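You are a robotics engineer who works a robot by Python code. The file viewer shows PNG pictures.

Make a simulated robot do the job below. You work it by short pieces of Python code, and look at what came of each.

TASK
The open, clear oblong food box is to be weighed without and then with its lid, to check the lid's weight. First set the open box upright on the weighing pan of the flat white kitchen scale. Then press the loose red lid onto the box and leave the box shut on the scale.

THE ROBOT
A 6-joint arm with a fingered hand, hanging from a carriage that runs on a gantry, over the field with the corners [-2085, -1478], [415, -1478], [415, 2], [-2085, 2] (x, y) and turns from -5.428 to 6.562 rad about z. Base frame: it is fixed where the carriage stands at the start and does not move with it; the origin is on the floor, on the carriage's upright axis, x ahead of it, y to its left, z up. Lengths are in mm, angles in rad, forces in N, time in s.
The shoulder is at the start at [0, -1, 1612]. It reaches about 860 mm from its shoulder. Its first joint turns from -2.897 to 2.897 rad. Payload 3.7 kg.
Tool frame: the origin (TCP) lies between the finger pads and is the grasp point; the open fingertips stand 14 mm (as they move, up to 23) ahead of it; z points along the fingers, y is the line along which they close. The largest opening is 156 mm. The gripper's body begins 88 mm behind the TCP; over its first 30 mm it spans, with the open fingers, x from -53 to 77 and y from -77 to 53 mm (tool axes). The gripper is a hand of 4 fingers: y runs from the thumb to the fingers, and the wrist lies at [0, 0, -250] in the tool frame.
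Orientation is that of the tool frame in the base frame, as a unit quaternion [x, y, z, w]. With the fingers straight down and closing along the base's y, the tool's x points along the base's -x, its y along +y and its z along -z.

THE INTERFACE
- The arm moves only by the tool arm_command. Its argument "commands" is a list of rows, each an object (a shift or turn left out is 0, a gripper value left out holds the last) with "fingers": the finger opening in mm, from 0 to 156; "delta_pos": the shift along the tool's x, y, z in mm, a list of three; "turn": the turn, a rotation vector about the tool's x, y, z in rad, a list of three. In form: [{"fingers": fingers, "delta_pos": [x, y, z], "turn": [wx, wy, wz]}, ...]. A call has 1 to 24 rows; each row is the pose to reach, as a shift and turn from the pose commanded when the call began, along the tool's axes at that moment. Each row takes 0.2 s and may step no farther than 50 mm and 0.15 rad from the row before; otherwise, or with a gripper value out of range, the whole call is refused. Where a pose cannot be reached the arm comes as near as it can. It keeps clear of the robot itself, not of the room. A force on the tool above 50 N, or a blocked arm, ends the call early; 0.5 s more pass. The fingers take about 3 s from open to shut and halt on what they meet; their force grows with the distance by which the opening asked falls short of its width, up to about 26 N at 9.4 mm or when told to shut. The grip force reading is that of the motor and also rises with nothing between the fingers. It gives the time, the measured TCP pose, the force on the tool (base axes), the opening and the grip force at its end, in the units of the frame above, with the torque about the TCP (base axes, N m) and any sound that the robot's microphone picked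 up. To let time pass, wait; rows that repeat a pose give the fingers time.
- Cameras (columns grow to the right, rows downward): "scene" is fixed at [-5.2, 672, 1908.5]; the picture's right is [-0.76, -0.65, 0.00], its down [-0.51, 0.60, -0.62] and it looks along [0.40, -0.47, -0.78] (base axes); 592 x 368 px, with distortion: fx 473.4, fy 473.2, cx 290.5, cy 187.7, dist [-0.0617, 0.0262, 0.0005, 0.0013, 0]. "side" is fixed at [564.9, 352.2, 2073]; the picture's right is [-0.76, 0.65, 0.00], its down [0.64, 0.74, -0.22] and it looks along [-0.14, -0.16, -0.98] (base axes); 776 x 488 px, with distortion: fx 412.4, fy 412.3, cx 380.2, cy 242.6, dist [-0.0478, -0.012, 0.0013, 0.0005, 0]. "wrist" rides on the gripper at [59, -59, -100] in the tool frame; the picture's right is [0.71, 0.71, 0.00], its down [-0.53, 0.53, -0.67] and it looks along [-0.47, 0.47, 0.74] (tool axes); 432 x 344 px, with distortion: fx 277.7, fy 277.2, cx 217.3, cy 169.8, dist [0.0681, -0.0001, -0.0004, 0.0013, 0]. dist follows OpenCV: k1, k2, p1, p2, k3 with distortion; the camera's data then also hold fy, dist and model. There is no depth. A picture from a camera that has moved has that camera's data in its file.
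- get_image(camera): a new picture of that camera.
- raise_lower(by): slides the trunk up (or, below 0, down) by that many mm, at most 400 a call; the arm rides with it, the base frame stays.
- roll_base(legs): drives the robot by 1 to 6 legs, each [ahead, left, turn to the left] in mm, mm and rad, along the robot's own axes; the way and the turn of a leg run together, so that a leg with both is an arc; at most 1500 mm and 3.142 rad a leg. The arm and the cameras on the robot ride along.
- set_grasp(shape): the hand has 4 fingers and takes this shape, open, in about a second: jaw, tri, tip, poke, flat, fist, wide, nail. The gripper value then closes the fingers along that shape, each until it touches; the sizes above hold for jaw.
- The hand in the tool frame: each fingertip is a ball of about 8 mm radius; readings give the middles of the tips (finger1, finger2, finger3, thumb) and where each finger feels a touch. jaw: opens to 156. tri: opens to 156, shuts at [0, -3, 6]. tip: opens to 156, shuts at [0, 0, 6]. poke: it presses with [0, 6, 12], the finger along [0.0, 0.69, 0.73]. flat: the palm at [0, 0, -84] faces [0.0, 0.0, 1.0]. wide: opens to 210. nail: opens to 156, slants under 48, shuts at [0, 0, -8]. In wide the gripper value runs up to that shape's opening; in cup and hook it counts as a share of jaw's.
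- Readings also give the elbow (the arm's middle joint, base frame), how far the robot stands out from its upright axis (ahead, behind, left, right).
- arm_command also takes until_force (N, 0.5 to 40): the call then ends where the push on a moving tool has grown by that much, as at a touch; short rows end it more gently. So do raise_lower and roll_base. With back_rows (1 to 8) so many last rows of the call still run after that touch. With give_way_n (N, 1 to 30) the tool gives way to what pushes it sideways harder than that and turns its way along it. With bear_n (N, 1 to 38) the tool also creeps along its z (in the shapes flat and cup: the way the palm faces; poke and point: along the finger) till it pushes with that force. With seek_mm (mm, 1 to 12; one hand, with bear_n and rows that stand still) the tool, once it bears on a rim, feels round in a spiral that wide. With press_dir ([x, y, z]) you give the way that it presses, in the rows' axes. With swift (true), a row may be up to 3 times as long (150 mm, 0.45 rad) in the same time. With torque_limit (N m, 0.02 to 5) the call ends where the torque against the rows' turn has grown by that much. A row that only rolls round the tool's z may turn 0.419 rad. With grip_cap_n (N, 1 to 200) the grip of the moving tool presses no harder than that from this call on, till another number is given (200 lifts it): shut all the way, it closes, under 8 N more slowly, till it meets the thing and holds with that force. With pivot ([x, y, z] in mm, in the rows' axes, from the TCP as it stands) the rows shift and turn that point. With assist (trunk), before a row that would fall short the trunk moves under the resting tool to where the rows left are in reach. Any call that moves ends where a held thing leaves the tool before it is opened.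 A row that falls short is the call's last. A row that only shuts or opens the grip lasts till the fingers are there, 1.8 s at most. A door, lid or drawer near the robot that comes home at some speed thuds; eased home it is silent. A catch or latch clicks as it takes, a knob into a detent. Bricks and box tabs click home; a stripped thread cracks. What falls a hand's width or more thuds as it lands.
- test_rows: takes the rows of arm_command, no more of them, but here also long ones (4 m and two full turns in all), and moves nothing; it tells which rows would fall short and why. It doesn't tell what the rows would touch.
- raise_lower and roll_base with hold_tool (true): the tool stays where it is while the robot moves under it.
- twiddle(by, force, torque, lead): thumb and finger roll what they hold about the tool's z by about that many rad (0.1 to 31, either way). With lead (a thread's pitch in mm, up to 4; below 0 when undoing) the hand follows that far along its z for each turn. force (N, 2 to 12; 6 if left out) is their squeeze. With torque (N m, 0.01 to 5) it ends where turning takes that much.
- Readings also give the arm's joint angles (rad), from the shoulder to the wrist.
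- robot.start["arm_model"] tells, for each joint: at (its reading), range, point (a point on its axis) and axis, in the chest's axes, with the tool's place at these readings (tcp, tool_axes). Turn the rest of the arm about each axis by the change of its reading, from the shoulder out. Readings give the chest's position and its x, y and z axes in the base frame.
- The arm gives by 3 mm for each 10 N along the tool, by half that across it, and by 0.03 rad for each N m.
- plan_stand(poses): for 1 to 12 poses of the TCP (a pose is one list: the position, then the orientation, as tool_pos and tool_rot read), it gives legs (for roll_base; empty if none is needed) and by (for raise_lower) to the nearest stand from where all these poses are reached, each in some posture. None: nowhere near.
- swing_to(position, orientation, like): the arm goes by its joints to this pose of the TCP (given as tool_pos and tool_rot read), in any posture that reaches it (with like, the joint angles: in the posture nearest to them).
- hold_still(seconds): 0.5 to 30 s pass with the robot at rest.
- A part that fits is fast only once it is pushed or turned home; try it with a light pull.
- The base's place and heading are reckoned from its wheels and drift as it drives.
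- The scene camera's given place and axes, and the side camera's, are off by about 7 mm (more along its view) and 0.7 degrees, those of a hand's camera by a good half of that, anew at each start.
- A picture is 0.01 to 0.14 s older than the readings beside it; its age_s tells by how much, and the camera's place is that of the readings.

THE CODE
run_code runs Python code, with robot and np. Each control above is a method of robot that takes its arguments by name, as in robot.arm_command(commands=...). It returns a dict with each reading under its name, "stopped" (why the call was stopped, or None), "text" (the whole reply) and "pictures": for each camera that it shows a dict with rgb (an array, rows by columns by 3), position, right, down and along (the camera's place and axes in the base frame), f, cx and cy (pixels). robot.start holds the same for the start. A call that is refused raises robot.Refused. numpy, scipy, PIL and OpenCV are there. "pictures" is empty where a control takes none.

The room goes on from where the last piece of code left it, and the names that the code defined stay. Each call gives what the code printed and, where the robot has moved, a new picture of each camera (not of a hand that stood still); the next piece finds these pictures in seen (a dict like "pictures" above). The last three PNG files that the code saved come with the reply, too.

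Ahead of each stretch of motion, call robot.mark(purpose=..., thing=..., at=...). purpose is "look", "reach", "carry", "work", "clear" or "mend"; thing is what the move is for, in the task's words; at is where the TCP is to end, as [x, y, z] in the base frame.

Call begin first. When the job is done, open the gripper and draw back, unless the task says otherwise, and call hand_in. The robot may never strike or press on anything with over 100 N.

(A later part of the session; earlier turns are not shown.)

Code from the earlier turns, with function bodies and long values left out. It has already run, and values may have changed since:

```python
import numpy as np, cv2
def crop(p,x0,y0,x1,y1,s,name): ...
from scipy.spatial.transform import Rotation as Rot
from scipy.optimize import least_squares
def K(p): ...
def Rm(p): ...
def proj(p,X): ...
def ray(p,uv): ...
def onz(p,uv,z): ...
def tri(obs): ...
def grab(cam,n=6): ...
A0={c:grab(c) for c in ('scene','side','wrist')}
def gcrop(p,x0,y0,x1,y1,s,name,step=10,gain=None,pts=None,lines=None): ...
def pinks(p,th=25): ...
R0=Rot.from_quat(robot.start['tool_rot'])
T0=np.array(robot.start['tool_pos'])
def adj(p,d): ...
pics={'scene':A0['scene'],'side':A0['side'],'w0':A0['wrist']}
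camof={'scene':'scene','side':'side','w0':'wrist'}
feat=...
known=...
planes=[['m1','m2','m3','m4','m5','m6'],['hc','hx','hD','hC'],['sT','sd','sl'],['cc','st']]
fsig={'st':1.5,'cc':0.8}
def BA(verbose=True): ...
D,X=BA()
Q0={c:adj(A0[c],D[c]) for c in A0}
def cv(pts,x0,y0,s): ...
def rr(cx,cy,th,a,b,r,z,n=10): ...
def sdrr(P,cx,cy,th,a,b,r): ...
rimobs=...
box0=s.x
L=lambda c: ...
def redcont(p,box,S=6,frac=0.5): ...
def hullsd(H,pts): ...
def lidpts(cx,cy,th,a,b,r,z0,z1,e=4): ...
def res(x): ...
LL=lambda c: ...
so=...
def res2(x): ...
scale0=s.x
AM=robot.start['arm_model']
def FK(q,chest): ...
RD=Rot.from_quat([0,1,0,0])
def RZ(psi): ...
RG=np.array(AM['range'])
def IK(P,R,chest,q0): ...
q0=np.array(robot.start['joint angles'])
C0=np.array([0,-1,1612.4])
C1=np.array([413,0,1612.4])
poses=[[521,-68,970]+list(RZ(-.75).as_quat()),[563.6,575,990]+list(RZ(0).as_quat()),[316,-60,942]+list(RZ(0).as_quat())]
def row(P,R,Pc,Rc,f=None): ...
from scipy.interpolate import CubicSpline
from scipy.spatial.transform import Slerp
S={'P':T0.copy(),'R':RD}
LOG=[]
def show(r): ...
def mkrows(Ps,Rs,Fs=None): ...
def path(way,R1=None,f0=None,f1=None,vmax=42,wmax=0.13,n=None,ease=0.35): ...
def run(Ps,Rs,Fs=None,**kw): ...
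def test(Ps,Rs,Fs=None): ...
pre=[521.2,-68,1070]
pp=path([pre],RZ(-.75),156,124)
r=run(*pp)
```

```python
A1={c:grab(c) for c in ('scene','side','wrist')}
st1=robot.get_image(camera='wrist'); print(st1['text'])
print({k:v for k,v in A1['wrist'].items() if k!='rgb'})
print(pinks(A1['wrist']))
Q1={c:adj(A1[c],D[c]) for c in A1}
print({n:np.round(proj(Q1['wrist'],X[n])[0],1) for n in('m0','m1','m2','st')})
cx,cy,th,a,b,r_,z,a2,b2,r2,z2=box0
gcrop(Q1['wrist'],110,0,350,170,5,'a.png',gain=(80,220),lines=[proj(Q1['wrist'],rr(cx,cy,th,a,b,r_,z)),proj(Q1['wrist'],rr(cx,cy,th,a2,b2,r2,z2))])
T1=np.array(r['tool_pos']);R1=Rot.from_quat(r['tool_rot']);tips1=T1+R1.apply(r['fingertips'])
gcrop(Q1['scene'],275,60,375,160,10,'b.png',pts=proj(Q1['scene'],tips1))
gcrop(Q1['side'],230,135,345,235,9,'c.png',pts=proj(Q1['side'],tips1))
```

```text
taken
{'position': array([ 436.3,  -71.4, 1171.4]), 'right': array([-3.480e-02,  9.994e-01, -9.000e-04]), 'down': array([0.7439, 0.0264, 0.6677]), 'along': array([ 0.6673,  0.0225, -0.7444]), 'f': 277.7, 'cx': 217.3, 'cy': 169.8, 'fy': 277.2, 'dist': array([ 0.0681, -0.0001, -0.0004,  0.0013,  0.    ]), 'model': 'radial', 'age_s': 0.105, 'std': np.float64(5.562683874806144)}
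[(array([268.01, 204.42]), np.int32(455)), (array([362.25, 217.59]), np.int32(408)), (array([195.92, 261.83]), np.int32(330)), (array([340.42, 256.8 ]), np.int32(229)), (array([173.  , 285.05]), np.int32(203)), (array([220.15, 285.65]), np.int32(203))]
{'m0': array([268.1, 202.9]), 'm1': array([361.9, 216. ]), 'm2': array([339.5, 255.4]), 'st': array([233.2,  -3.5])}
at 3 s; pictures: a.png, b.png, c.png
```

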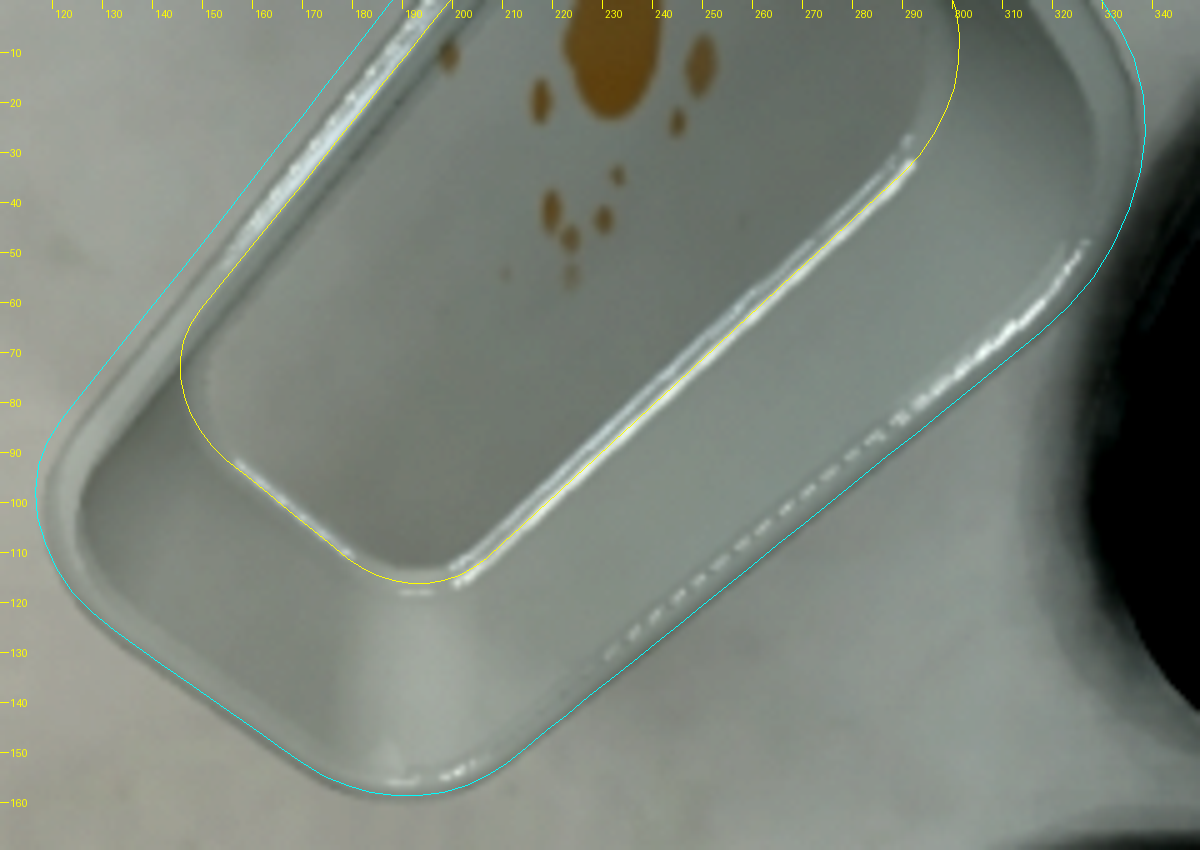

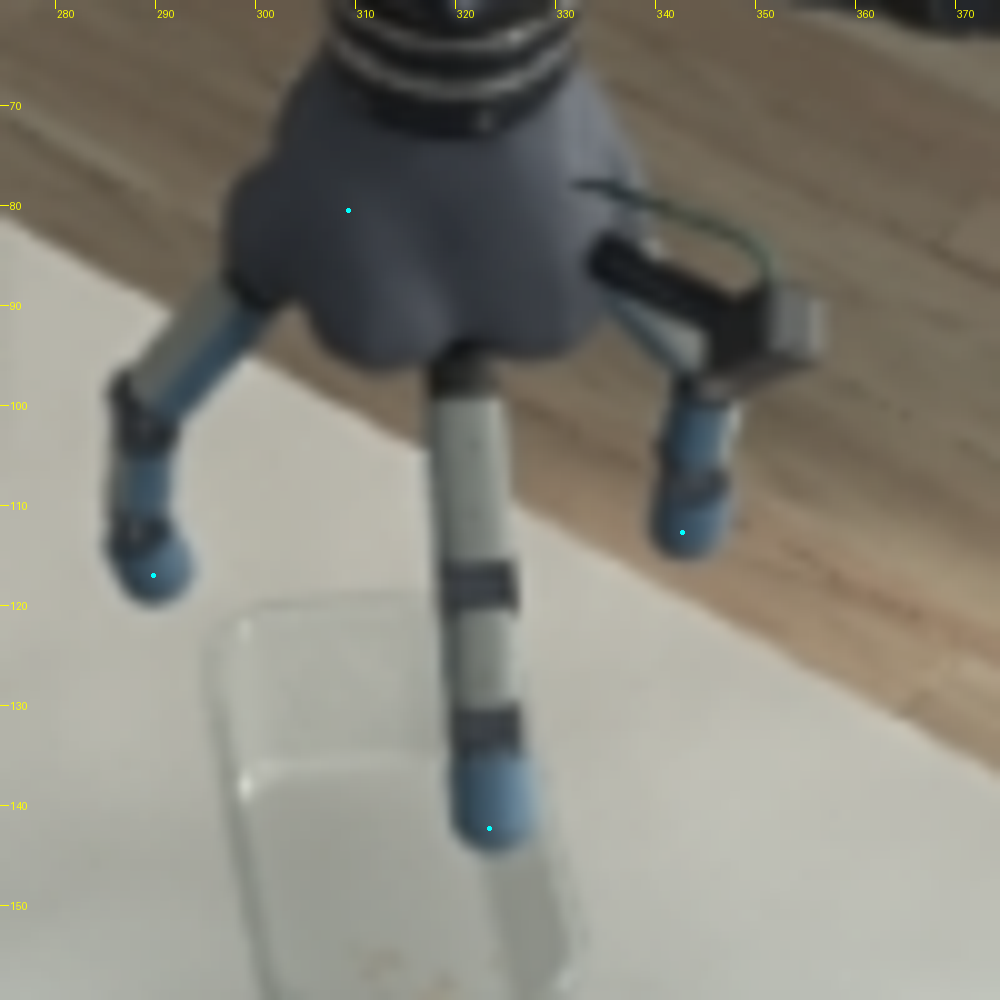

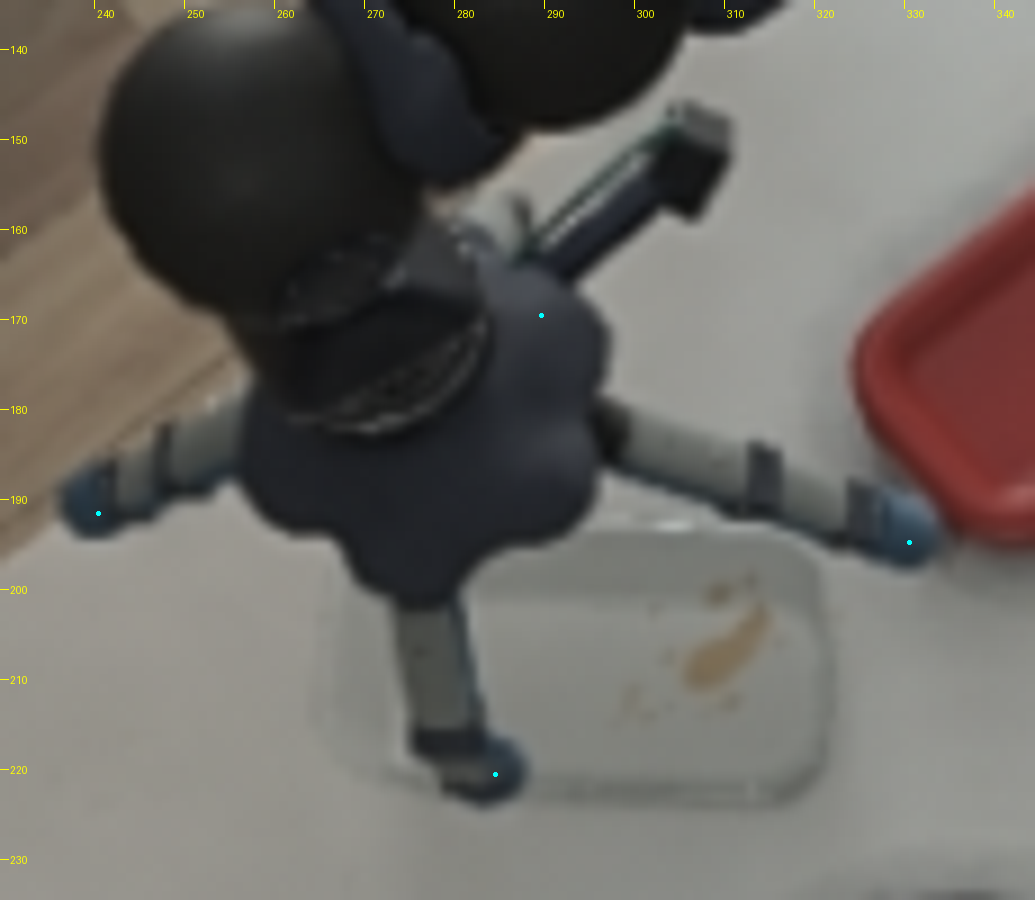

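```python
pics['w1']=A1['wrist'];camof['w1']='wrist'
feat['m0']['w1']=(268.01,204.42);feat['m1']['w1']=(362.25,217.59);feat['m2']['w1']=(340.42,256.8)
known+=[('scene',tips1[0],(323.7,141.0)),('scene',tips1[1],(289.8,116.2)),('scene',tips1[3],(343.2,111.8)),('side',tips1[0],(330.4,194.0)),('side',tips1[1],(284.2,220.0)),('side',tips1[2],(239.8,190.8))]
D,X=BA()
r=robot.roll_base(legs=[[415,0,0]],hold_tool=True); show(r)
```

```text
cost 12.695557804807516 145
scene [ 3.5000e-03 -8.3000e-03  1.3000e-03  2.0141e+00  1.1469e+00  1.4400e+00]
side [ 1.7000e-03 -3.0000e-04 -2.2000e-03  1.7875e+00 -8.4000e-02  7.5050e-01]
wrist [ 1.6000e-03  9.0000e-04  2.3000e-03  3.1810e-01 -4.9029e+00  1.5387e+00]
m0 [725.2   9.1 911.4] [1.4 1.2 2.4] [('scene', [0.1, -0.2]), ('side', [0.0, 0.1]), ('w0', [-0.2, 0.1]), ('w1', [0.2, -0.2])]
m1 [744.8 144.3 913.5] [1.5 1.3 2.5] [('scene', [0.1, -0.0]), ('side', [-0.1, 0.1]), ('w0', [-0.0, 0.1]), ('w1', [0.0, -0.1])]
m2 [847.5 146.6 913.8] [1.7 1.3 2.6] [('scene', [-0.1, -0.0]), ('side', [-0.0, 0.1]), ('w0', [0.3, 0.1]), ('w1', [-0.2, -0.1])]
m3 [944.7 148.5 913.7] [2.  1.5 2.7] [('scene', [-0.1, 0.0]), ('side', [0.0, -0.0]), ('w0', [-0.1, -0.1])]
m4 [747.5 250.  913.2] [1.6 1.4 2.7] [('scene', [0.1, -0.0]), ('side', [-0.0, -0.0]), ('w0', [0.0, 0.3])]
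m5 [844.6 252.2 913.5] [1.9 1.5 2.7] [('scene', [-0.0, 0.0]), ('side', [-0.0, -0.0]), ('w0', [0.0, 0.0])]
m6 [947.3 254.5 913.8] [2.1 1.6 2.7] [('scene', [0.1, 0.1]), ('side', [-0.0, 0.1]), ('w0', [-0.1, -0.1])]
hc [409.3 180.3 911. ] [1.2 1.4 2.5] [('scene', [-0.1, -0.1]), ('side', [0.1, -0.1])]
hx [255.8 293.9 911.2] [1.4 1.5 2.5] [('scene', [0.0, 0.0]), ('side', [-0.1, 0.0])]
hD [356.4 353.8 911.1] [1.5 1.6 2.5] [('scene', [0.0, 0.0]), ('side', [-0.0, 0.0])]
hC [355.3 558.4 911.2] [1.8 1.9 2.6] [('scene', [-0.1, 0.1]), ('side', [-0.1, -0.1])]
sT [510.1 684.  925.7] [2.  2.3 2.9] [('scene', [-0.0, 0.0]), ('side', [-0.1, -0.0])]
sd [612.3 610.9 925.6] [2.  2.1 2.9] [('scene', [0.0, -0.0]), ('side', [0.0, 0.0])]
sl [566.3 508.5 925.7] [1.7 1.8 2.9] [('scene', [0.0, -0.0]), ('side', [0.0, 0.0])]
cc [1063.5 -238.2  909.2] [3.5 3.3 3.9] [('scene', [-0.3, 0.3]), ('side', [-0.1, -0.3])]
st [483.2 -57.6 909.1] [2.3 2.6 3.8] [('scene', [0.1, -0.1]), ('side', [0.0, -0.0]), ('w0', [0.1, 0.1])]
scene [-0.5 -0.4]
scene [ 0.3 -0.6]
scene [0.6 0.2]
scene [-0.4  0.2]
side [-0.5  0. ]
side [-0.3 -0.7]
side [ 0.6 -0.3]
scene [-0.1  0.7]
scene [0.4 0.3]
scene [-0.3  0.4]
side [-0.1  0.4]
side [0.3 0.1]
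side [0.7 0.3]
time: 11.6
tool_pos: [509.5, -66.0, 1070.5]
tool_rot: [0.36, 0.933, 0.0, 0.001]
wrist_force: [-0.2, -0.3, 0.3]
wrist_torque: [-0.01, 0.0, 0.0]
opening: 122.1
grasp_force: 0.0
shape: tip
fingertips: [[113.4, -0.4, -9.7], [0.5, 70.1, 6.3], [-113.7, 0.5, -9.6], [0.7, -71.0, 6.7]]
joint angles: [0.567, -0.539, 0.0, 2.307, 0.005, -1.768, -1.395]
elbow: [282.0, 73.4, 1304.6]
trunk travel left (down, up): [-679.0, 0.0]
robot x, y, heading: [403.5, -4.8, 0.013]
stands out: [290.0, 193.0, 145.0, 157.0]
chest position: [404.0, -1.2, 1611.7]
chest axes: [[0.9999, 0.0121, 0.0], [-0.0121, 0.9999, 0.0], [0.0, 0.0, 1.0]]
at 12 s; pictures: scene, wrist, side
```

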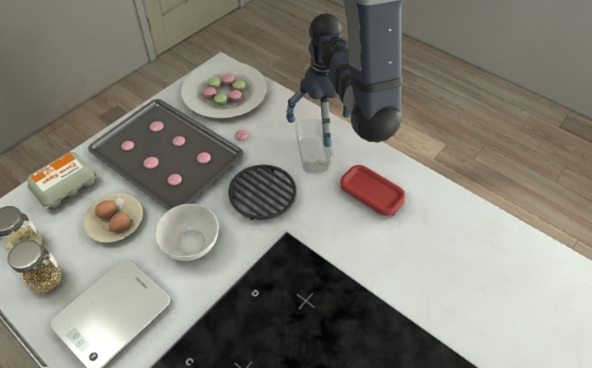

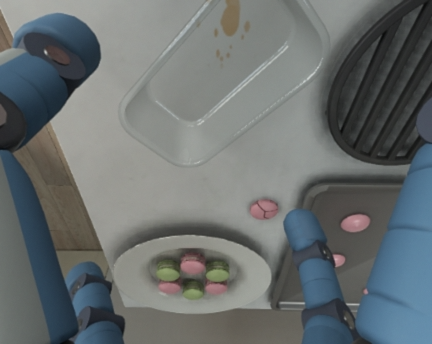

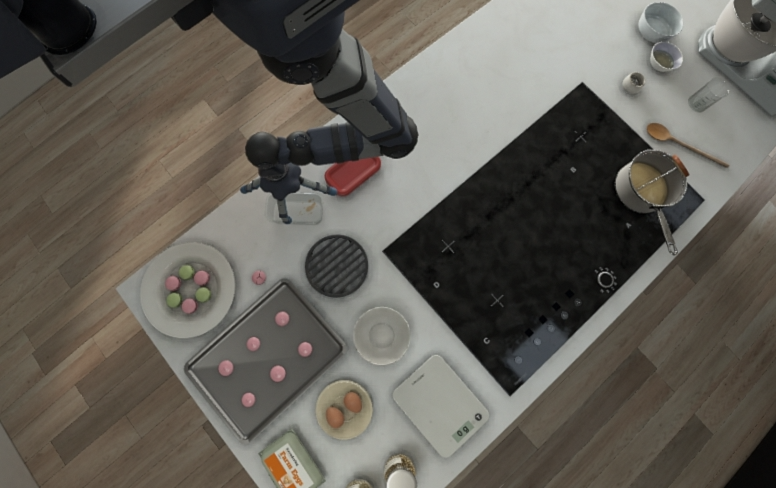

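```python
A2={c:grab(c) for c in ('scene','side','wrist')}
print({k:v for k,v in A2['wrist'].items() if k!='rgb'})
print(pinks(A2['wrist']))
# camera -> tool transform from the start readings
def ortho(p):
    u,_,vt=np.linalg.svd(Rm(p)); return (u@vt)
Rct=(R0.as_matrix().T@ortho(A0['wrist']).T); pct=R0.inv().apply(A0['wrist']['position']-T0)
print(Rct.T,pct)
def toolof(p):
    R=ortho(p).T@Rct.T; return p['position']-R@pct,Rot.from_matrix(R)
for A in (A0,A1,A2):
    t,R=toolof(A['wrist']); print(np.round(t,1),np.round((R*RD.inv()).as_rotvec(),4))
Q2={c:adj(A2[c],D[c]) for c in A2}
print({n:np.round(proj(Q2['wrist'],X[n])[0],1) for n in('m0','m1','m2','st')})
gcrop(A1['wrist'],110,0,350,175,5,'a.png',gain=(80,220))
gcrop(A2['wrist'],110,0,350,175,5,'b.png',gain=(80,220))
gcrop(A2['wrist'],100,180,400,330,4,'c.png')
```

```text
{'position': array([ 426.4,  -70.6, 1169.9]), 'right': array([-4.750e-02,  9.988e-01,  8.000e-04]), 'down': array([0.741 , 0.0347, 0.6706]), 'along': array([ 0.6698,  0.0325, -0.7419]), 'f': 277.7, 'cx': 217.3, 'cy': 169.8, 'fy': 277.2, 'dist': array([ 0.0681, -0.0001, -0.0004,  0.0013,  0.    ]), 'model': 'radial', 'age_s': 0.106, 'std': np.float64(4.121361393989805)}
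[(array([263.36, 209.06]), np.int32(431)), (array([355.06, 222.48]), np.int32(386)), (array([191.67, 265.22]), np.int32(294)), (array([338.5 , 259.21]), np.int32(101)), (array([168.81, 287.17]), np.int32(195)), (array([215.51, 287.95]), np.int32(191))]
[[ 7.06688575e-01  7.07524740e-01  1.19188440e-05]
 [-5.26717612e-01  5.26106376e-01 -6.67668060e-01]
 [-4.72397941e-01  4.71827113e-01  7.44459106e-01]] [ 59.11828188 -59.08188172 -99.4       ]
[ 405.  -275.4 1191.1] [0.    0.    0.002]
[ 519.8  -68.6 1072. ] [-8.000e-04 -4.000e-04 -7.501e-01]
[ 510.3  -66.5 1070.8] [ 0.0024 -0.0033 -0.7373]
{'m0': array([263.5, 208.9]), 'm1': array([355.3, 222.4]), 'm2': array([333.8, 260. ]), 'st': array([230.1,  12.5])}
at 12 s; pictures: a.png, b.png, c.png
```

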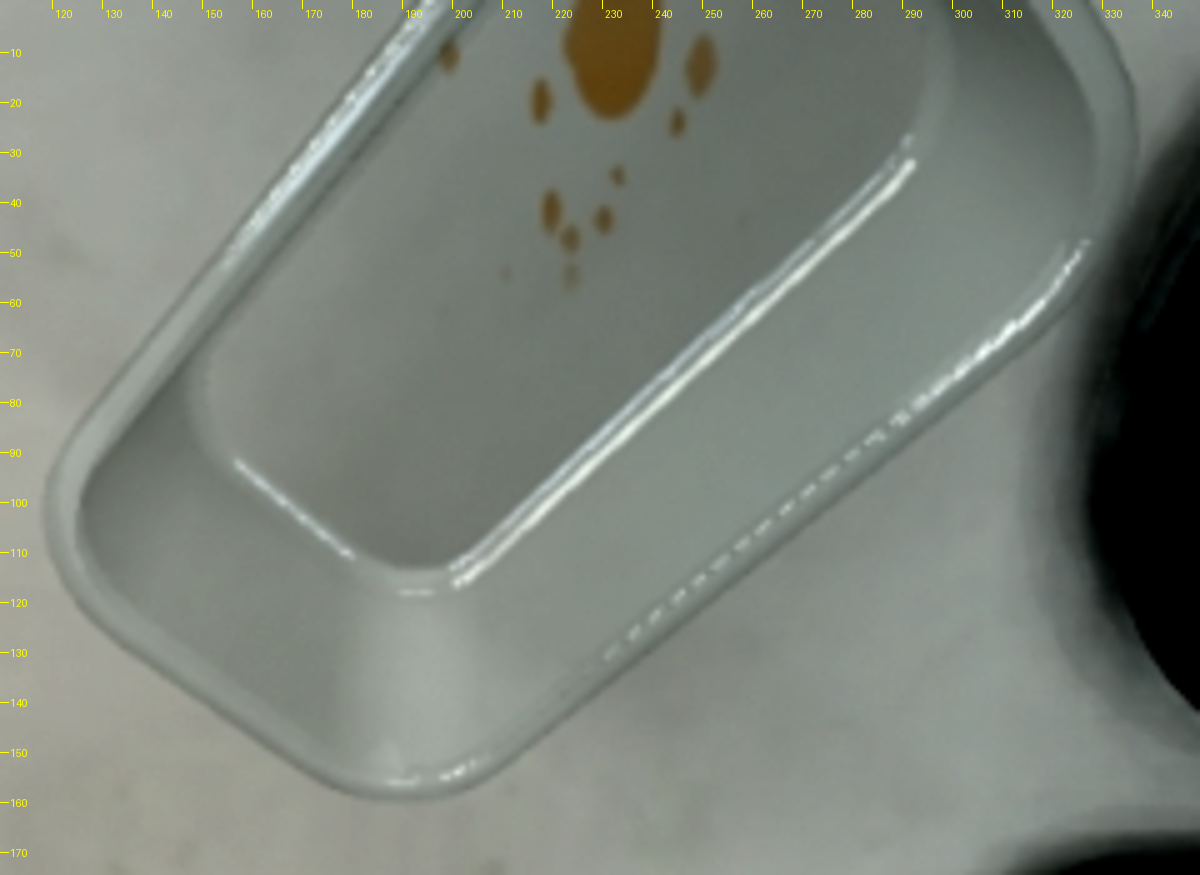

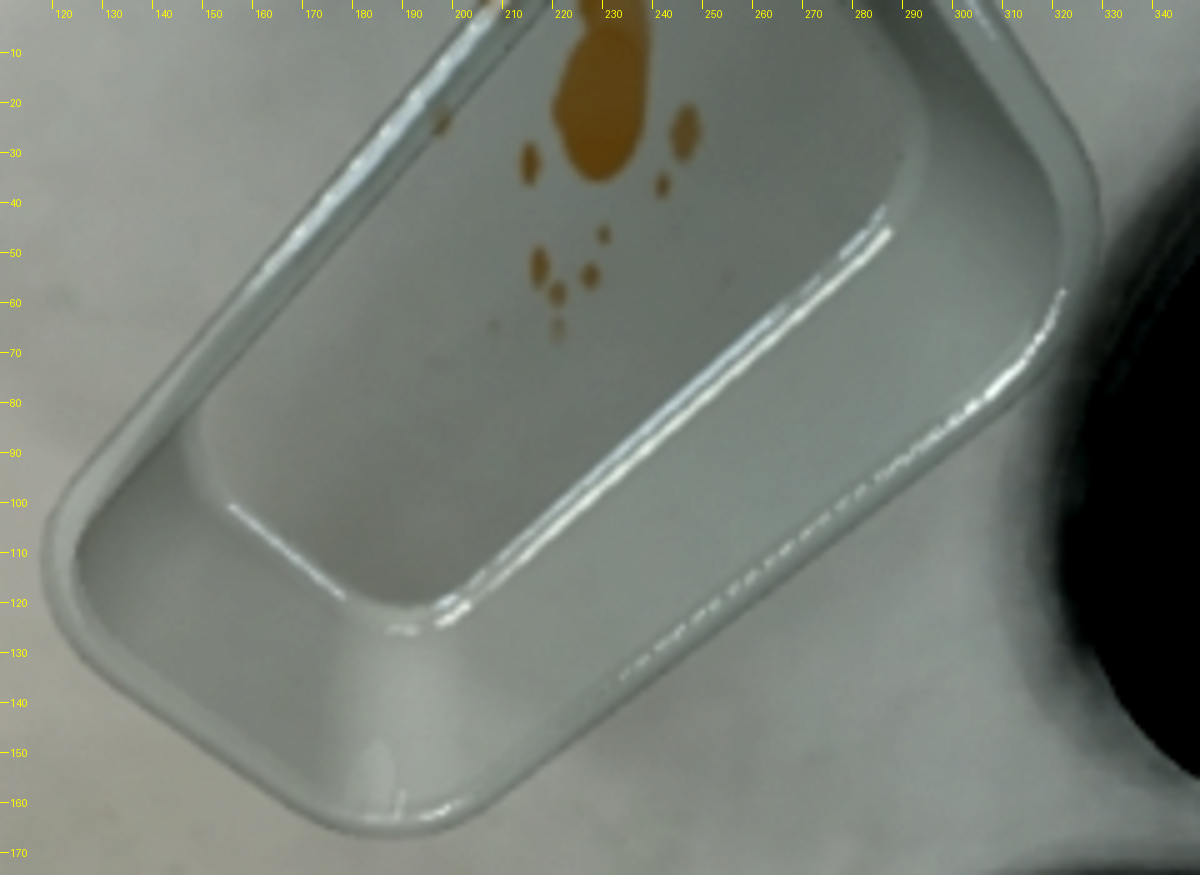

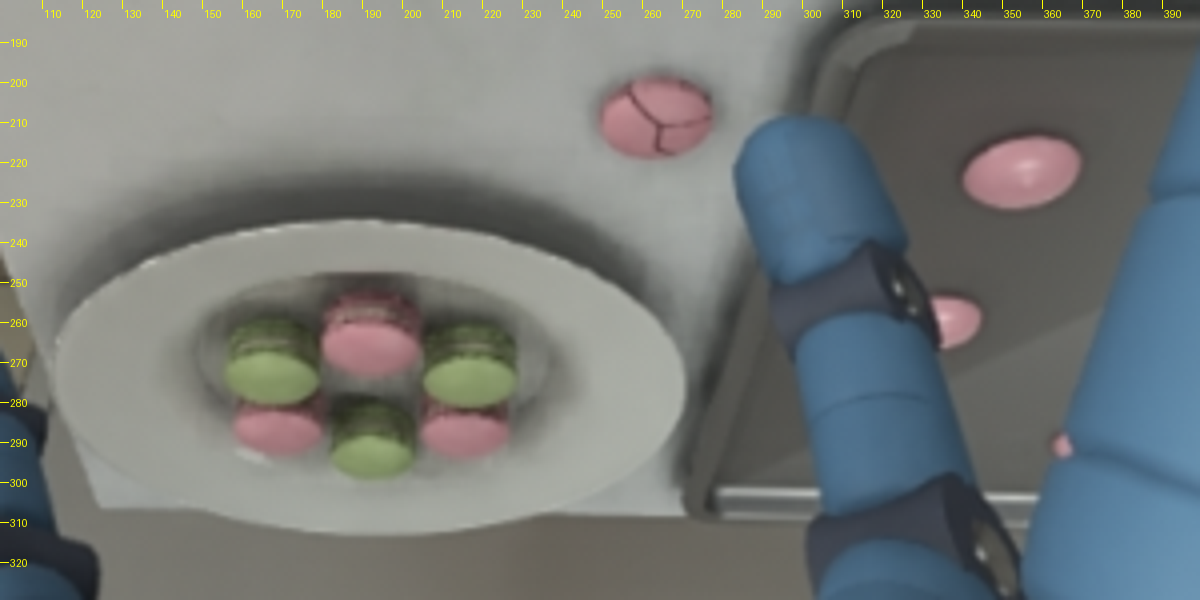

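```python
pics['w2']=A2['wrist'];camof['w2']='wrist'
feat['m0']['w2']=(263.36,209.06);feat['m1']['w2']=(355.06,222.48);feat['cc']['w2']=(124.3,306.3)
feat['sA']={'w1':(217.7,19.7),'w2':(215.5,32.1),'w0':(263.6,151.9),'side':(303.7,207.5)}
feat['sB']={'w1':(249.7,12.7),'w2':(246.5,26.1),'w0':(275.5,158.2),'side':(310.6,212.5)}
feat['sC']={'w1':(199.3,10.5),'w2':(197.9,24.3),'w0':(260.8,145.3),'side':(302.2,202.2)}
planes[3]=['cc','st','sA','sB','sC']
t1,R1s=toolof(A1['wrist']); tips1=t1+R1s.apply(LOG[1]['fingertips'])
known=known[:7]+[('scene',tips1[0],(323.7,141.0)),('scene',tips1[1],(289.8,116.2)),('scene',tips1[3],(343.2,111.8)),('side',tips1[0],(330.4,194.0)),('side',tips1[1],(284.2,220.0)),('side',tips1[2],(239.8,190.8))]
def BA(verbose=True):
    names=list(feat); X0=[tri([(pics[c],uv) for c,uv in feat[n].items()])[0] for n in names]
    cams=['scene','side','wrist']; wv=[k for k in pics if camof[k]=='wrist']; nc=6*(3+len(wv))
    sc=np.array([1e-3]*3+[1]*3)
    def un(x):
        D={c:x[6*i:6*i+6]*sc for i,c in enumerate(cams+wv)}
        Q={k:adj(p,D[camof[k]]+(D[k] if k in wv else 0)) for k,p in pics.items()}
        return D,Q,dict(zip(names,x[nc:].reshape(-1,3)))
    def res(x):
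        D,Q,X=un(x); r=[]
        for c in pics:
            ns=[n for n in names if c in feat[n]]
            if ns:
                e=(proj(Q[c],[X[n] for n in ns])-np.array([feat[n][c] for n in ns]))/np.array([fsig.get(n,0.35) for n in ns])[:,None]; r+=list(e.ravel())
        for c,P,uv in known: r+=list((proj(Q[c],P)[0]-uv)/0.6)
        for c in cams:
            s=0.55 if c=='wrist' else 1
            r+=list(D[c][:3]/(0.007*s))+list(D[c][3:]/(np.array([4,4,7])*s))
        for c in wv: r+=list(D[c][:3]/0.0015)+list(D[c][3:]/0.5)
        for pl in planes:
            z=np.array([X[n][2] for n in pl]); r+=list((z-z.mean())/0.7)
        return np.array(r)
    s=least_squares(res,np.r_[np.zeros(nc),np.ravel(X0)],loss='soft_l1',f_scale=2)
    D,Q,X=un(s.x); C=np.linalg.inv(s.jac.T@s.jac); sd=np.sqrt(np.diag(C))
    if verbose:
        print('cost',s.cost,len(s.fun))
        for i,c in enumerate(cams+wv): print(c,np.round(D[c]/sc,1),np.round(sd[6*i:6*i+6],1))
        for i,n in enumerate(names): print(n,np.round(X[n],1),np.round(sd[nc+3*i:nc+3+3*i],1),'maxres',round(max(np.abs(proj(Q[c],X[n])[0]-uv).max() for c,uv in feat[n].items()),1))
        print([np.round(proj(Q[c],P)[0]-uv,1).tolist() for c,P,uv in known])
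    return D,Q,X
D,Q,X=BA()
rim={'w0':rimobs['wrist'],'scene':rimobs['scene'],'side':rimobs['side'],
 'w1':cv([(405,0),(300,132),(200,260),(100,385),(58,445),(43,510),(58,580),(110,635),(200,698),(310,775),(360,797),(410,801),(470,791),(530,757),(700,617),(900,455),(1040,340),(1120,235),(1139,140),(1128,70),(1090,0)],110,0,5),
 'w2':cv([(465,0),(350,135),(200,315),(100,438),(55,500),(40,570),(55,630),(100,680),(200,752),(290,813),(340,834),(390,839),(450,829),(520,790),(700,650),(900,495),(1020,402),(1085,315),(1103,230),(1092,160),(1060,105),(985,0)],110,0,5)}
def res(x):
    R=[]
    for c in rim:
        w={'w0':.6,'scene':.3,'side':.3}.get(c,1.5)
        R+=[w*sdrr(onz(Q[c],uv,x[6]),*x[:6]) for uv in rim[c]]
    return R
s=least_squares(res,box0[:7],loss='soft_l1'); print(np.round(s.x,3),np.round(s.fun,1)); box1=s.x
```

```text
cost 12.228156557955323 196
scene [ 2.6 -7.8 -1.   2.4  0.3  4.5] [2.5 2.3 2.3 2.8 3.  3. ]
side [ 1.6  0.3 -3.7  1.2 -0.2  2.4] [2.9 2.7 2.  2.9 3.2 2.7]
wrist [-0.2  0.1 -0.   0.1 -2.3  0.5] [2.4 2.5 2.5 1.1 1.5 1.7]
w0 [ 0.9  0.1 -0.2 -0.   0.1 -0. ] [1.2 1.2 1.3 0.5 0.5 0.5]
w1 [-0.6  0.2 -0.5  0.3 -0.1  0.3] [1.3 1.2 1.3 0.4 0.4 0.5]
w2 [-0.4 -0.3  0.7 -0.2 -0.2 -0.3] [1.2 1.2 1.3 0.4 0.4 0.4]
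m0 [724.8   8.7 914.4] [1.2 1.1 2.1] maxres 0.3
m1 [744.5 143.3 916.6] [1.4 1.2 2.2] maxres 0.1
m2 [846.9 145.5 916.9] [1.6 1.3 2.3] maxres 0.3
m3 [943.8 147.1 916.8] [1.9 1.5 2.3] maxres 0.1
m4 [747.4 248.7 916.4] [1.5 1.4 2.3] maxres 0.2
m5 [844.2 250.7 916.7] [1.7 1.5 2.4] maxres 0.0
m6 [946.6 252.8 917. ] [2.  1.6 2.4] maxres 0.1
hc [410.4 179.5 913.1] [1.2 1.4 2.4] maxres 0.1
hx [257.6 293.  913.3] [1.4 1.5 2.4] maxres 0.0
hD [358.  352.6 913.2] [1.4 1.5 2.4] maxres 0.0
hC [357.1 556.4 913.3] [1.7 1.9 2.4] maxres 0.1
sT [511.6 681.4 928.2] [1.9 2.2 2.7] maxres 0.0
sd [613.4 608.3 928.2] [1.9 2.1 2.7] maxres 0.0
sl [567.3 506.4 928.2] [1.7 1.8 2.7] maxres 0.0
cc [1062.  -239.9  911.9] [2.8 2.1 2. ] maxres 0.6
st [483.7 -57.1 912. ] [2.2 2.5 2. ] maxres 0.2
sA [498.5 -68.8 911.8] [0.9 1.  1.9] maxres 0.2
sB [492.8 -43.1 911.9] [0.9 1.  1.9] maxres 0.1
sC [492.8 -83.8 912.3] [0.9 1.  1.9] maxres 0.5
[[-0.4, -0.3], [0.3, -0.3], [0.5, 0.4], [-0.4, 0.3], [-0.5, 0.0], [-0.1, -0.6], [0.7, -0.1], [0.0, 0.4], [0.2, -0.0], [-0.3, 0.0], [-0.2, 0.2], [0.0, 0.1], [0.3, 0.3]]
[ 5.22230e+02 -6.84210e+01 -7.43000e-01  8.12620e+01  4.61760e+01
  2.74780e+01  9.69995e+02] [-0.2 -0.1  0.6  0.3  0.2 -0.  -0.2 -0.   0.   0.3  0.3 -0.   0.3 -0.2
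 -0.2 -0.1  0.4  0.2  0.5  0.4 -0.5 -0.1 -0.2  0.  -0.4 -0.2 -0.2 -0.
 -0.1 -0.2  0.4 -0.1 -0.3  0.5  0.3  0.2  0.2 -0.   0.3 -0.  -0.1 -0.1
  0.1 -0.5 -0.1 -0.1  0.1 -0.6 -0.7  0.6 -0.6 -0.7 -0.3  0.2 -0.5 -0.2
  0.9  0.2  0.2  0.   0.7  0.  -0.2 -0.3  0.2  0.8  0.9  0.3 -0.7 -0.7
  0.6  0.2  1.   0.9  0.4 -0.6 -1.1 -0.  -0.4 -0.5 -0.2  0.5  0.2  0.1
  0.  -0.8]
at 12 s; pictures: none, as the robot has not moved
```

```python
t,R=toolof(A2['wrist']); S['P']=t; S['R']=RZ(-0.7373)
pp=path([[520.5,-68.2,1020],[522.2,-68.4,964]],RZ(-.743),122,116,vmax=28)
test(*pp)
r=run(*pp)
A3={'wrist':grab('wrist')}
t,R=toolof(A3['wrist']); print(np.round(t,1),np.round((R*RD.inv()).as_rotvec(),4))
q=adj(A3['wrist'],D['wrist'])
gcrop(q,0,0,432,344,3,'a.png',step=20,gain=(40,220),lines=[proj(q,rr(*box1))])
```

```text
5 every row is in reach
fingertips at the last pose, as now bent (base frame): [[438.0, 9.0, 973.0], [569.0, -16.0, 958.0], [605.0, -144.0, 973.0], [474.0, -119.0, 956.0]]
time: 12.9
tool_pos: [523.2, -65.3, 960.0]
tool_rot: [0.364, 0.931, 0.0, -0.001]
wrist_force: [-0.5, -1.1, 0.1]
wrist_torque: [-0.01, -0.02, -0.01]
opening: 115.8
grasp_force: 0.1
shape: tip
fingertips: [[114.1, 0.3, -11.3], [0.3, 66.6, 6.1], [-113.9, -0.2, -11.4], [0.3, -65.4, 6.3]]
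joint angles: [0.522, -0.461, 0.0, 1.85, -0.005, -1.393, -1.33]
elbow: [301.1, 56.5, 1291.7]
joints allow a turn about the tool's z of: [4.189, -1.571]
trunk travel left (down, up): [-679.0, 0.0]
robot x, y, heading: [403.5, -4.8, 0.013]
stands out: [290.0, 173.0, 125.0, 159.0]
chest position: [404.0, -1.2, 1611.7]
chest axes: [[0.9999, 0.0121, 0.0], [-0.0121, 0.9999, 0.0], [0.0, 0.0, 1.0]]
[524.3 -66.6 963. ] [ 2.000e-04  1.000e-03 -7.441e-01]
at 13 s; pictures: scene, wrist, side, a.png
```

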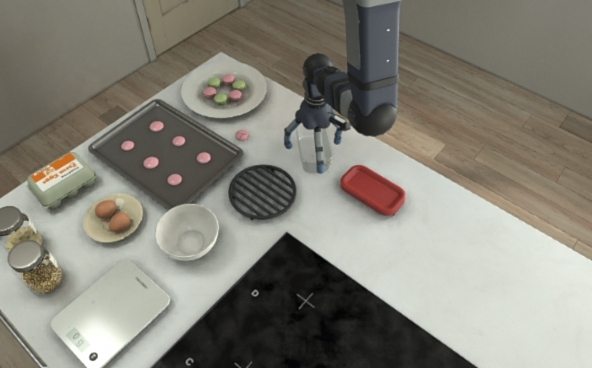

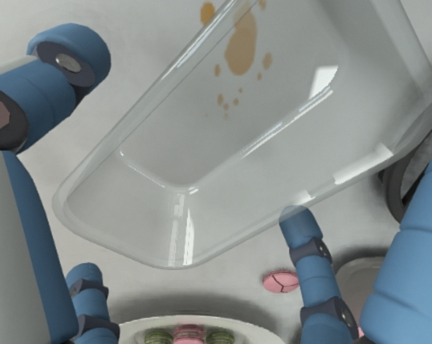

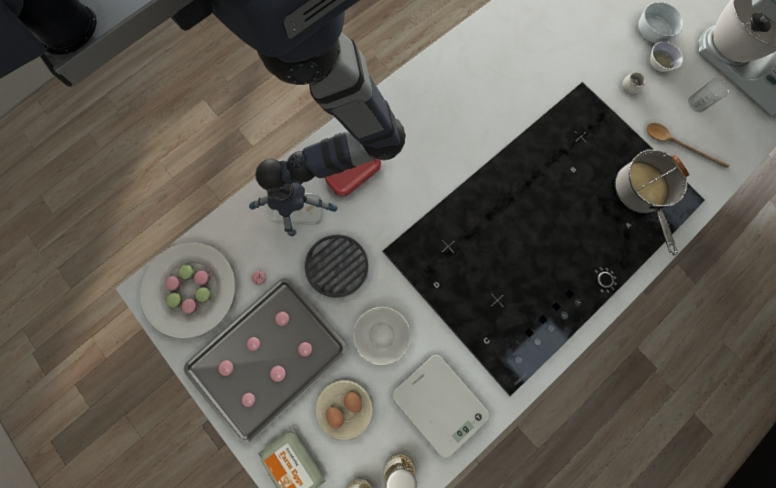

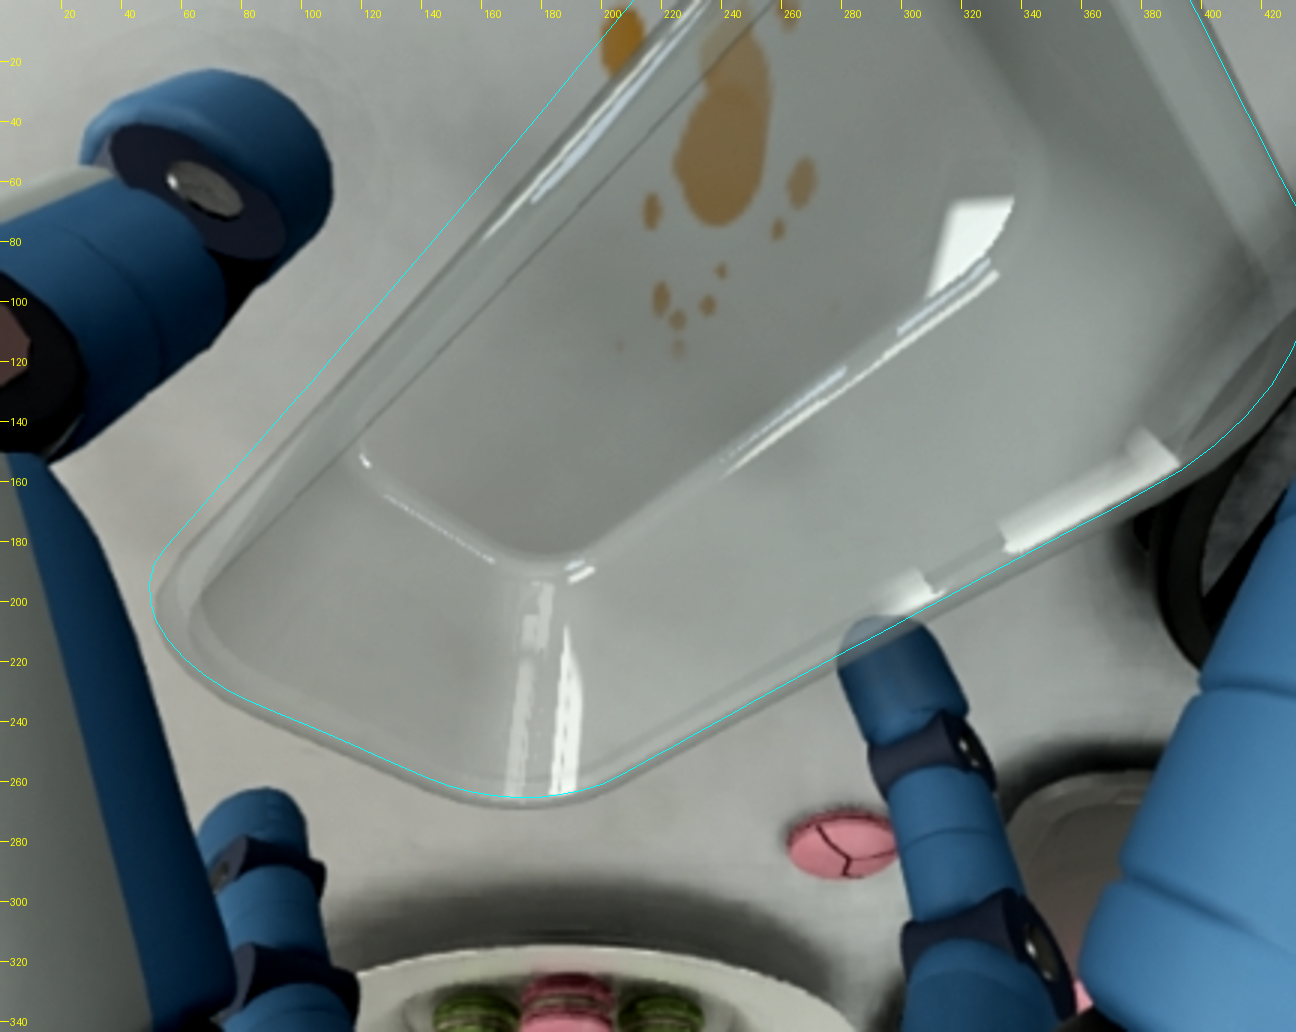

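```python
pics['w3']=A3['wrist'];camof['w3']='wrist'
c3=lambda x,y:(x/3-.5,y/3-.5)
print(pinks(A3['wrist']))
feat['sA']['w3']=c3(652,211);feat['sB']['w3']=c3(803,183);feat['m0']['w3']=c3(845,844)
q=adj(A3['wrist'],D['wrist'])
for n in('sA','sB','m0'): print(n,proj(q,X[n])[0]-feat[n]['w3'])
rim['w3']=cv([(683,0),(560,135),(420,295),(280,450),(180,555),(153,600),(165,650),(220,700),(330,750),(440,795),(520,810),(600,795),(700,740),(950,604),(1100,520),(1200,0)],0,0,3)
def fitbox(q,uvs,x0,free=(0,1,2,6)):
    x=np.array(x0,float); free=list(free)
    def f(v):
        y=x.copy();y[free]=v; return [sdrr(onz(q,uv,y[6]),*y[:6]) for uv in uvs]
    s=least_squares(f,x[free],loss='soft_l1'); x[free]=s.x; return x,np.round(s.fun,1)
print(fitbox(q,rim['w3'],box1)); print(fitbox(q,rim['w3'],box1,(0,1,2)))
for k in('w1','w2'): print(k,fitbox(Q[k],rim[k],box1))
```

```text
[(array([280.21, 281.33]), np.int32(609)), (array([182.22, 330.11]), np.int32(37)), (array([359.96, 332.07]), np.int32(28)), (array([187.37, 340.09]), np.int32(183))]
sA [-1.75573769 -2.96514986]
sB [-2.46638361 -2.90744861]
m0 [-1.12569646 -1.64878997]
(array([ 5.26140944e+02, -6.90260009e+01, -7.45036584e-01,  8.12620072e+01,
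        4.61763156e+01,  2.74776013e+01,  9.70372596e+02]), array([-0.9, -0.4, -0.5, -0.4, -0. , -0. ,  0.2,  0.2,  0.5, -0.1,  0.5,
       -0.1, -0.4, -0.8, -1.8,  3.8]))
(array([ 5.26747575e+02, -6.93342490e+01, -7.44251410e-01,  8.12620072e+01,
        4.61763156e+01,  2.74776013e+01,  9.69994838e+02]), array([-0.8, -0.3, -0.3, -0.3,  0.1,  0.1,  0.2,  0.2,  0.4, -0.1,  0.6,
        0.1, -0.2, -0.6, -1.5,  4.5]))
w1 (array([ 5.22387137e+02, -6.82343214e+01, -7.44146644e-01,  8.12620072e+01,
        4.61763156e+01,  2.74776013e+01,  9.69755596e+02]), array([-0.1,  0.2,  0.1,  0.2, -0.2, -0.2,  0.7, -0.2, -0.3, -0. ,  0.2,
       -0.3, -0.1,  0.5,  0. ,  0. , -0.2,  0.3, -0. , -0.2, -0.2]))
w2 (array([ 5.22108332e+02, -6.86199692e+01, -7.42964850e-01,  8.12620072e+01,
        4.61763156e+01,  2.74776013e+01,  9.70159963e+02]), array([-0.1,  0.3,  0.4, -0. , -0.7, -0.8,  0.1, -0. ,  0.5,  0.4,  0.2,
       -0.4, -0.7,  0.1, -0.1, -0.2,  0. ,  0.5,  0.2,  0.2,  0. , -0.5]))
at 13 s; pictures: none, as the robot has not moved
```

```python
r=robot.arm_command(commands=[{'fingers':60},{'fingers':60}],grip_cap_n=10); show(r)
A4={'wrist':grab('wrist')}
gcrop(A4['wrist'],0,0,432,344,3,'a.png',step=20,gain=(40,220))
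```

```text
time: 14.8
tool_pos: [523.2, -65.2, 960.0]
tool_rot: [0.364, 0.931, 0.0, -0.001]
wrist_force: [-0.2, 0.6, -0.4]
mean force: [0.11, -0.17, -0.14]
wrist_torque: [-0.05, -0.03, -0.02]
opening: 76.1
grasp_force: 9.8
shape: tip
fingertips: [[100.8, 0.6, -0.6], [0.4, 43.5, 6.0], [-102.2, 0.1, -0.8], [0.5, -48.0, 6.3]]
touch: [-, [0.1, 39.5, 5.4], -, [-0.7, -46.4, -6.8]]
joint angles: [0.52, -0.461, 0.0, 1.85, -0.003, -1.391, -1.33]
elbow: [297.8, 56.3, 1292.6]
joints allow a turn about the tool's z of: [4.189, -1.571]
trunk travel left (down, up): [-679.0, 0.0]
robot x, y, heading: [403.5, -4.8, 0.013]
stands out: [290.0, 173.0, 125.0, 149.0]
chest position: [404.0, -1.2, 1611.7]
chest axes: [[0.9999, 0.0121, 0.0], [-0.0121, 0.9999, 0.0], [0.0, 0.0, 1.0]]
at 15 s; pictures: scene, wrist, side, a.png
```

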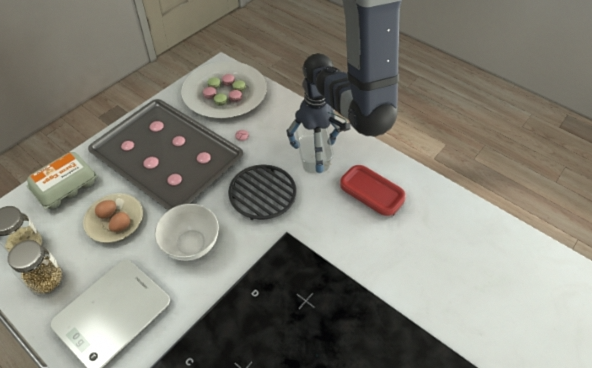

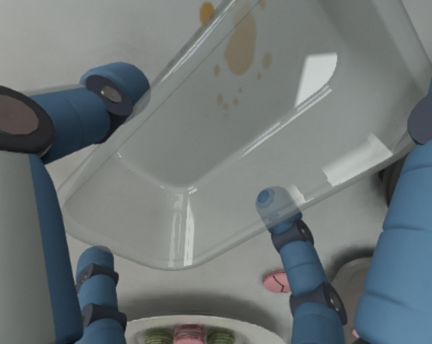

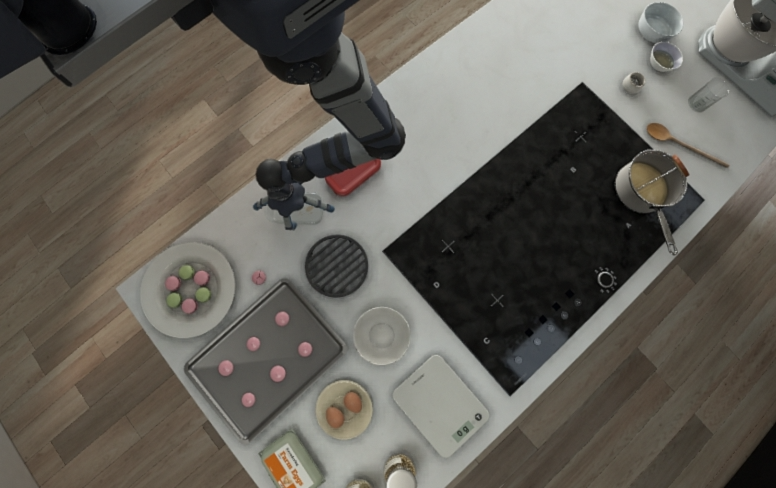

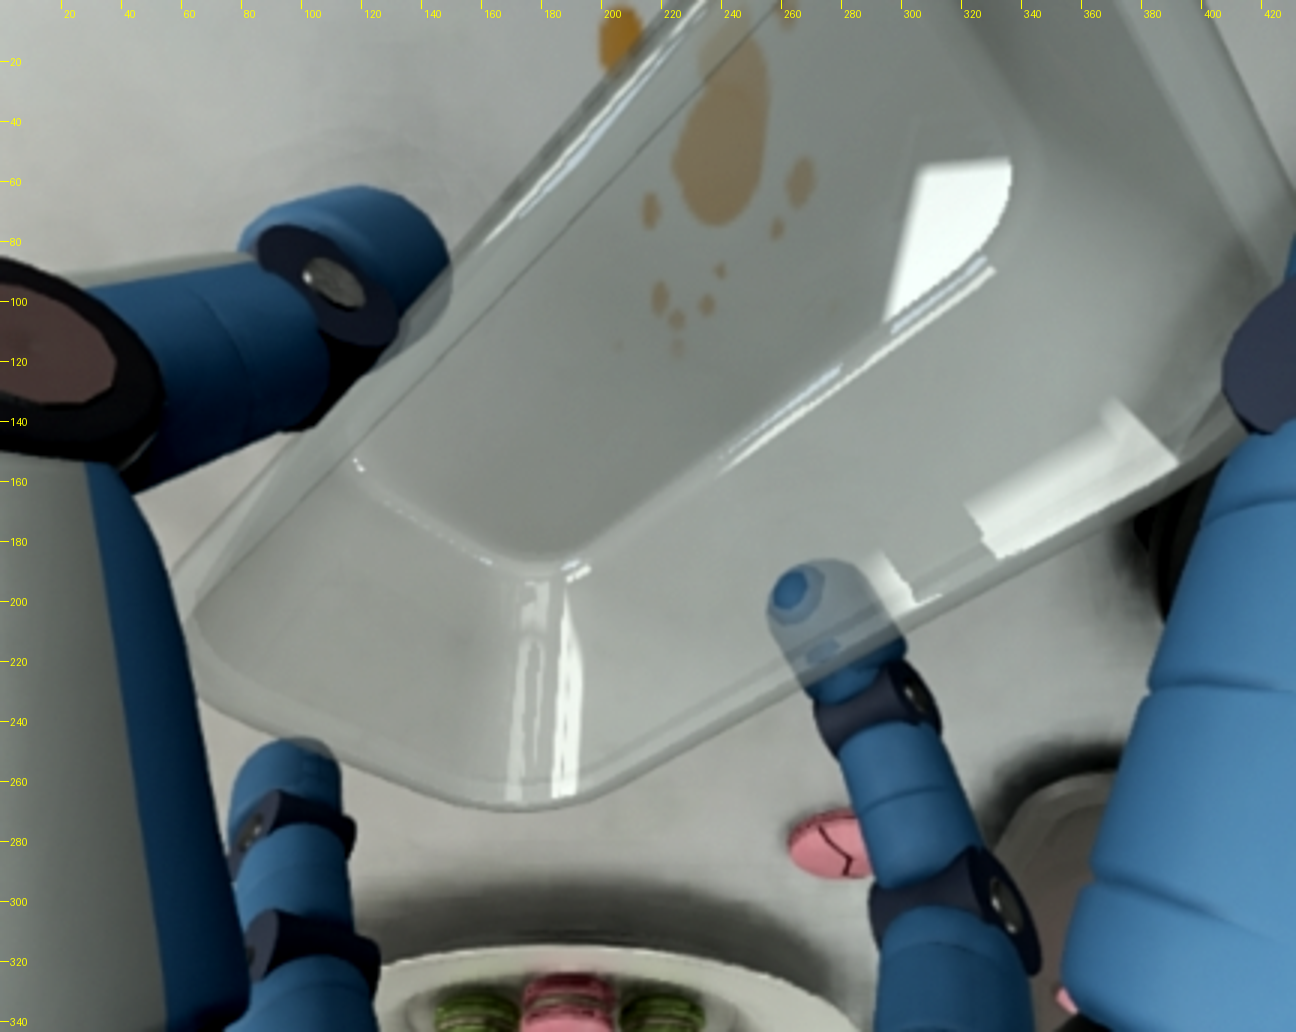

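```python
def res2(x): return [sdrr(onz(Q['side'],uv,X['sd'][2]),*x) for uv in so]
scale1=least_squares(res2,scale0).x; print(np.round(scale1,2))
CH=np.array([404,-1.2,1611.7])
def chk(Ps,Rs,q,ch=None):
    ch=CH if ch is None else ch
    Rz=Rot.from_euler('z',-0.0121)
    for P,R in zip(Ps,Rs):
        q,e=IK(Rz.apply(P-ch)+ch,Rz*R,ch,q); print(np.round(P),q[[0,1,3,4,5,6]],e)
    return q
pp=path([[523,-66,1000],[528,-10,1052],[542,170,1085],[553,370,1118],[560,500,1180],[563,567,1255]],RZ(0),vmax=44)
chk(pp[0],pp[1],r['joint angles'])
test(*pp)
```

```text
[565.24 594.66   1.57 110.08  84.8   21.82]
[522. -69. 975.] [ 0.531 -0.471  1.917 -0.    -1.446 -1.357] 0.0
[523. -67. 996.] [ 0.519 -0.486  2.003 -0.    -1.517 -1.366] 0.0
[ 524.  -53. 1022.] [ 0.42  -0.512  2.115  0.    -1.604 -1.298] 0.0
[ 527.  -22. 1046.] [ 0.179 -0.536  2.216  0.    -1.681 -1.096] 0.0
[ 530.   16. 1063.] [-0.125 -0.527  2.276  0.    -1.749 -0.833] 0.0
[ 534.   57. 1074.] [-0.408 -0.476  2.291  0.    -1.815 -0.592] 0.0
[ 537.   98. 1080.] [-0.63  -0.395  2.267  0.    -1.872 -0.412] 0.0
[ 540.  140. 1083.] [-0.792 -0.298  2.212  0.    -1.915 -0.291] 0.0
[ 543.  182. 1086.] [-0.91  -0.193  2.137  0.    -1.945 -0.215] 0.0
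[ 545.  223. 1090.] [-0.997 -0.083  2.049  0.    -1.965 -0.169] 0.0
[ 548.  265. 1095.] [-1.064  0.028  1.947  0.    -1.975 -0.144] 0.0
[ 550.  306. 1103.] [-1.116  0.141  1.835  0.    -1.976 -0.133] 0.0
[ 552.  347. 1112.] [-1.158  0.256  1.71   0.    -1.966 -0.134] 0.0
[ 554.  388. 1123.] [-1.191  0.375  1.572  0.    -1.947 -0.142] 0.0
[ 556.  427. 1138.] [-1.217  0.498  1.421  0.    -1.919 -0.157] 0.0
[ 558.  465. 1156.] [-1.239  0.627  1.259  0.    -1.885 -0.177] 0.0
[ 560.  500. 1180.] [-1.257  0.761  1.09   0.    -1.851 -0.201] 0.0
[ 561.  528. 1207.] [-1.27   0.892  0.929  0.    -1.82  -0.228] 0.0
[ 562.  548. 1230.] [-1.278  0.998  0.791  0.    -1.789 -0.249] 0.0
[ 563.  560. 1246.] [-1.283  1.081  0.673  0.    -1.753 -0.265] 0.0
[ 563.  567. 1255.] [-1.286  1.133  0.591  0.    -1.724 -0.273] 0.0
21 every row is in reach
fingertips at the last pose, as now bent (base frame): [[461.0, 567.0, 1256.0], [562.0, 611.0, 1249.0], [663.0, 567.0, 1256.0], [562.0, 519.0, 1249.0]]
at 15 s; pictures: scene, wrist, side
```

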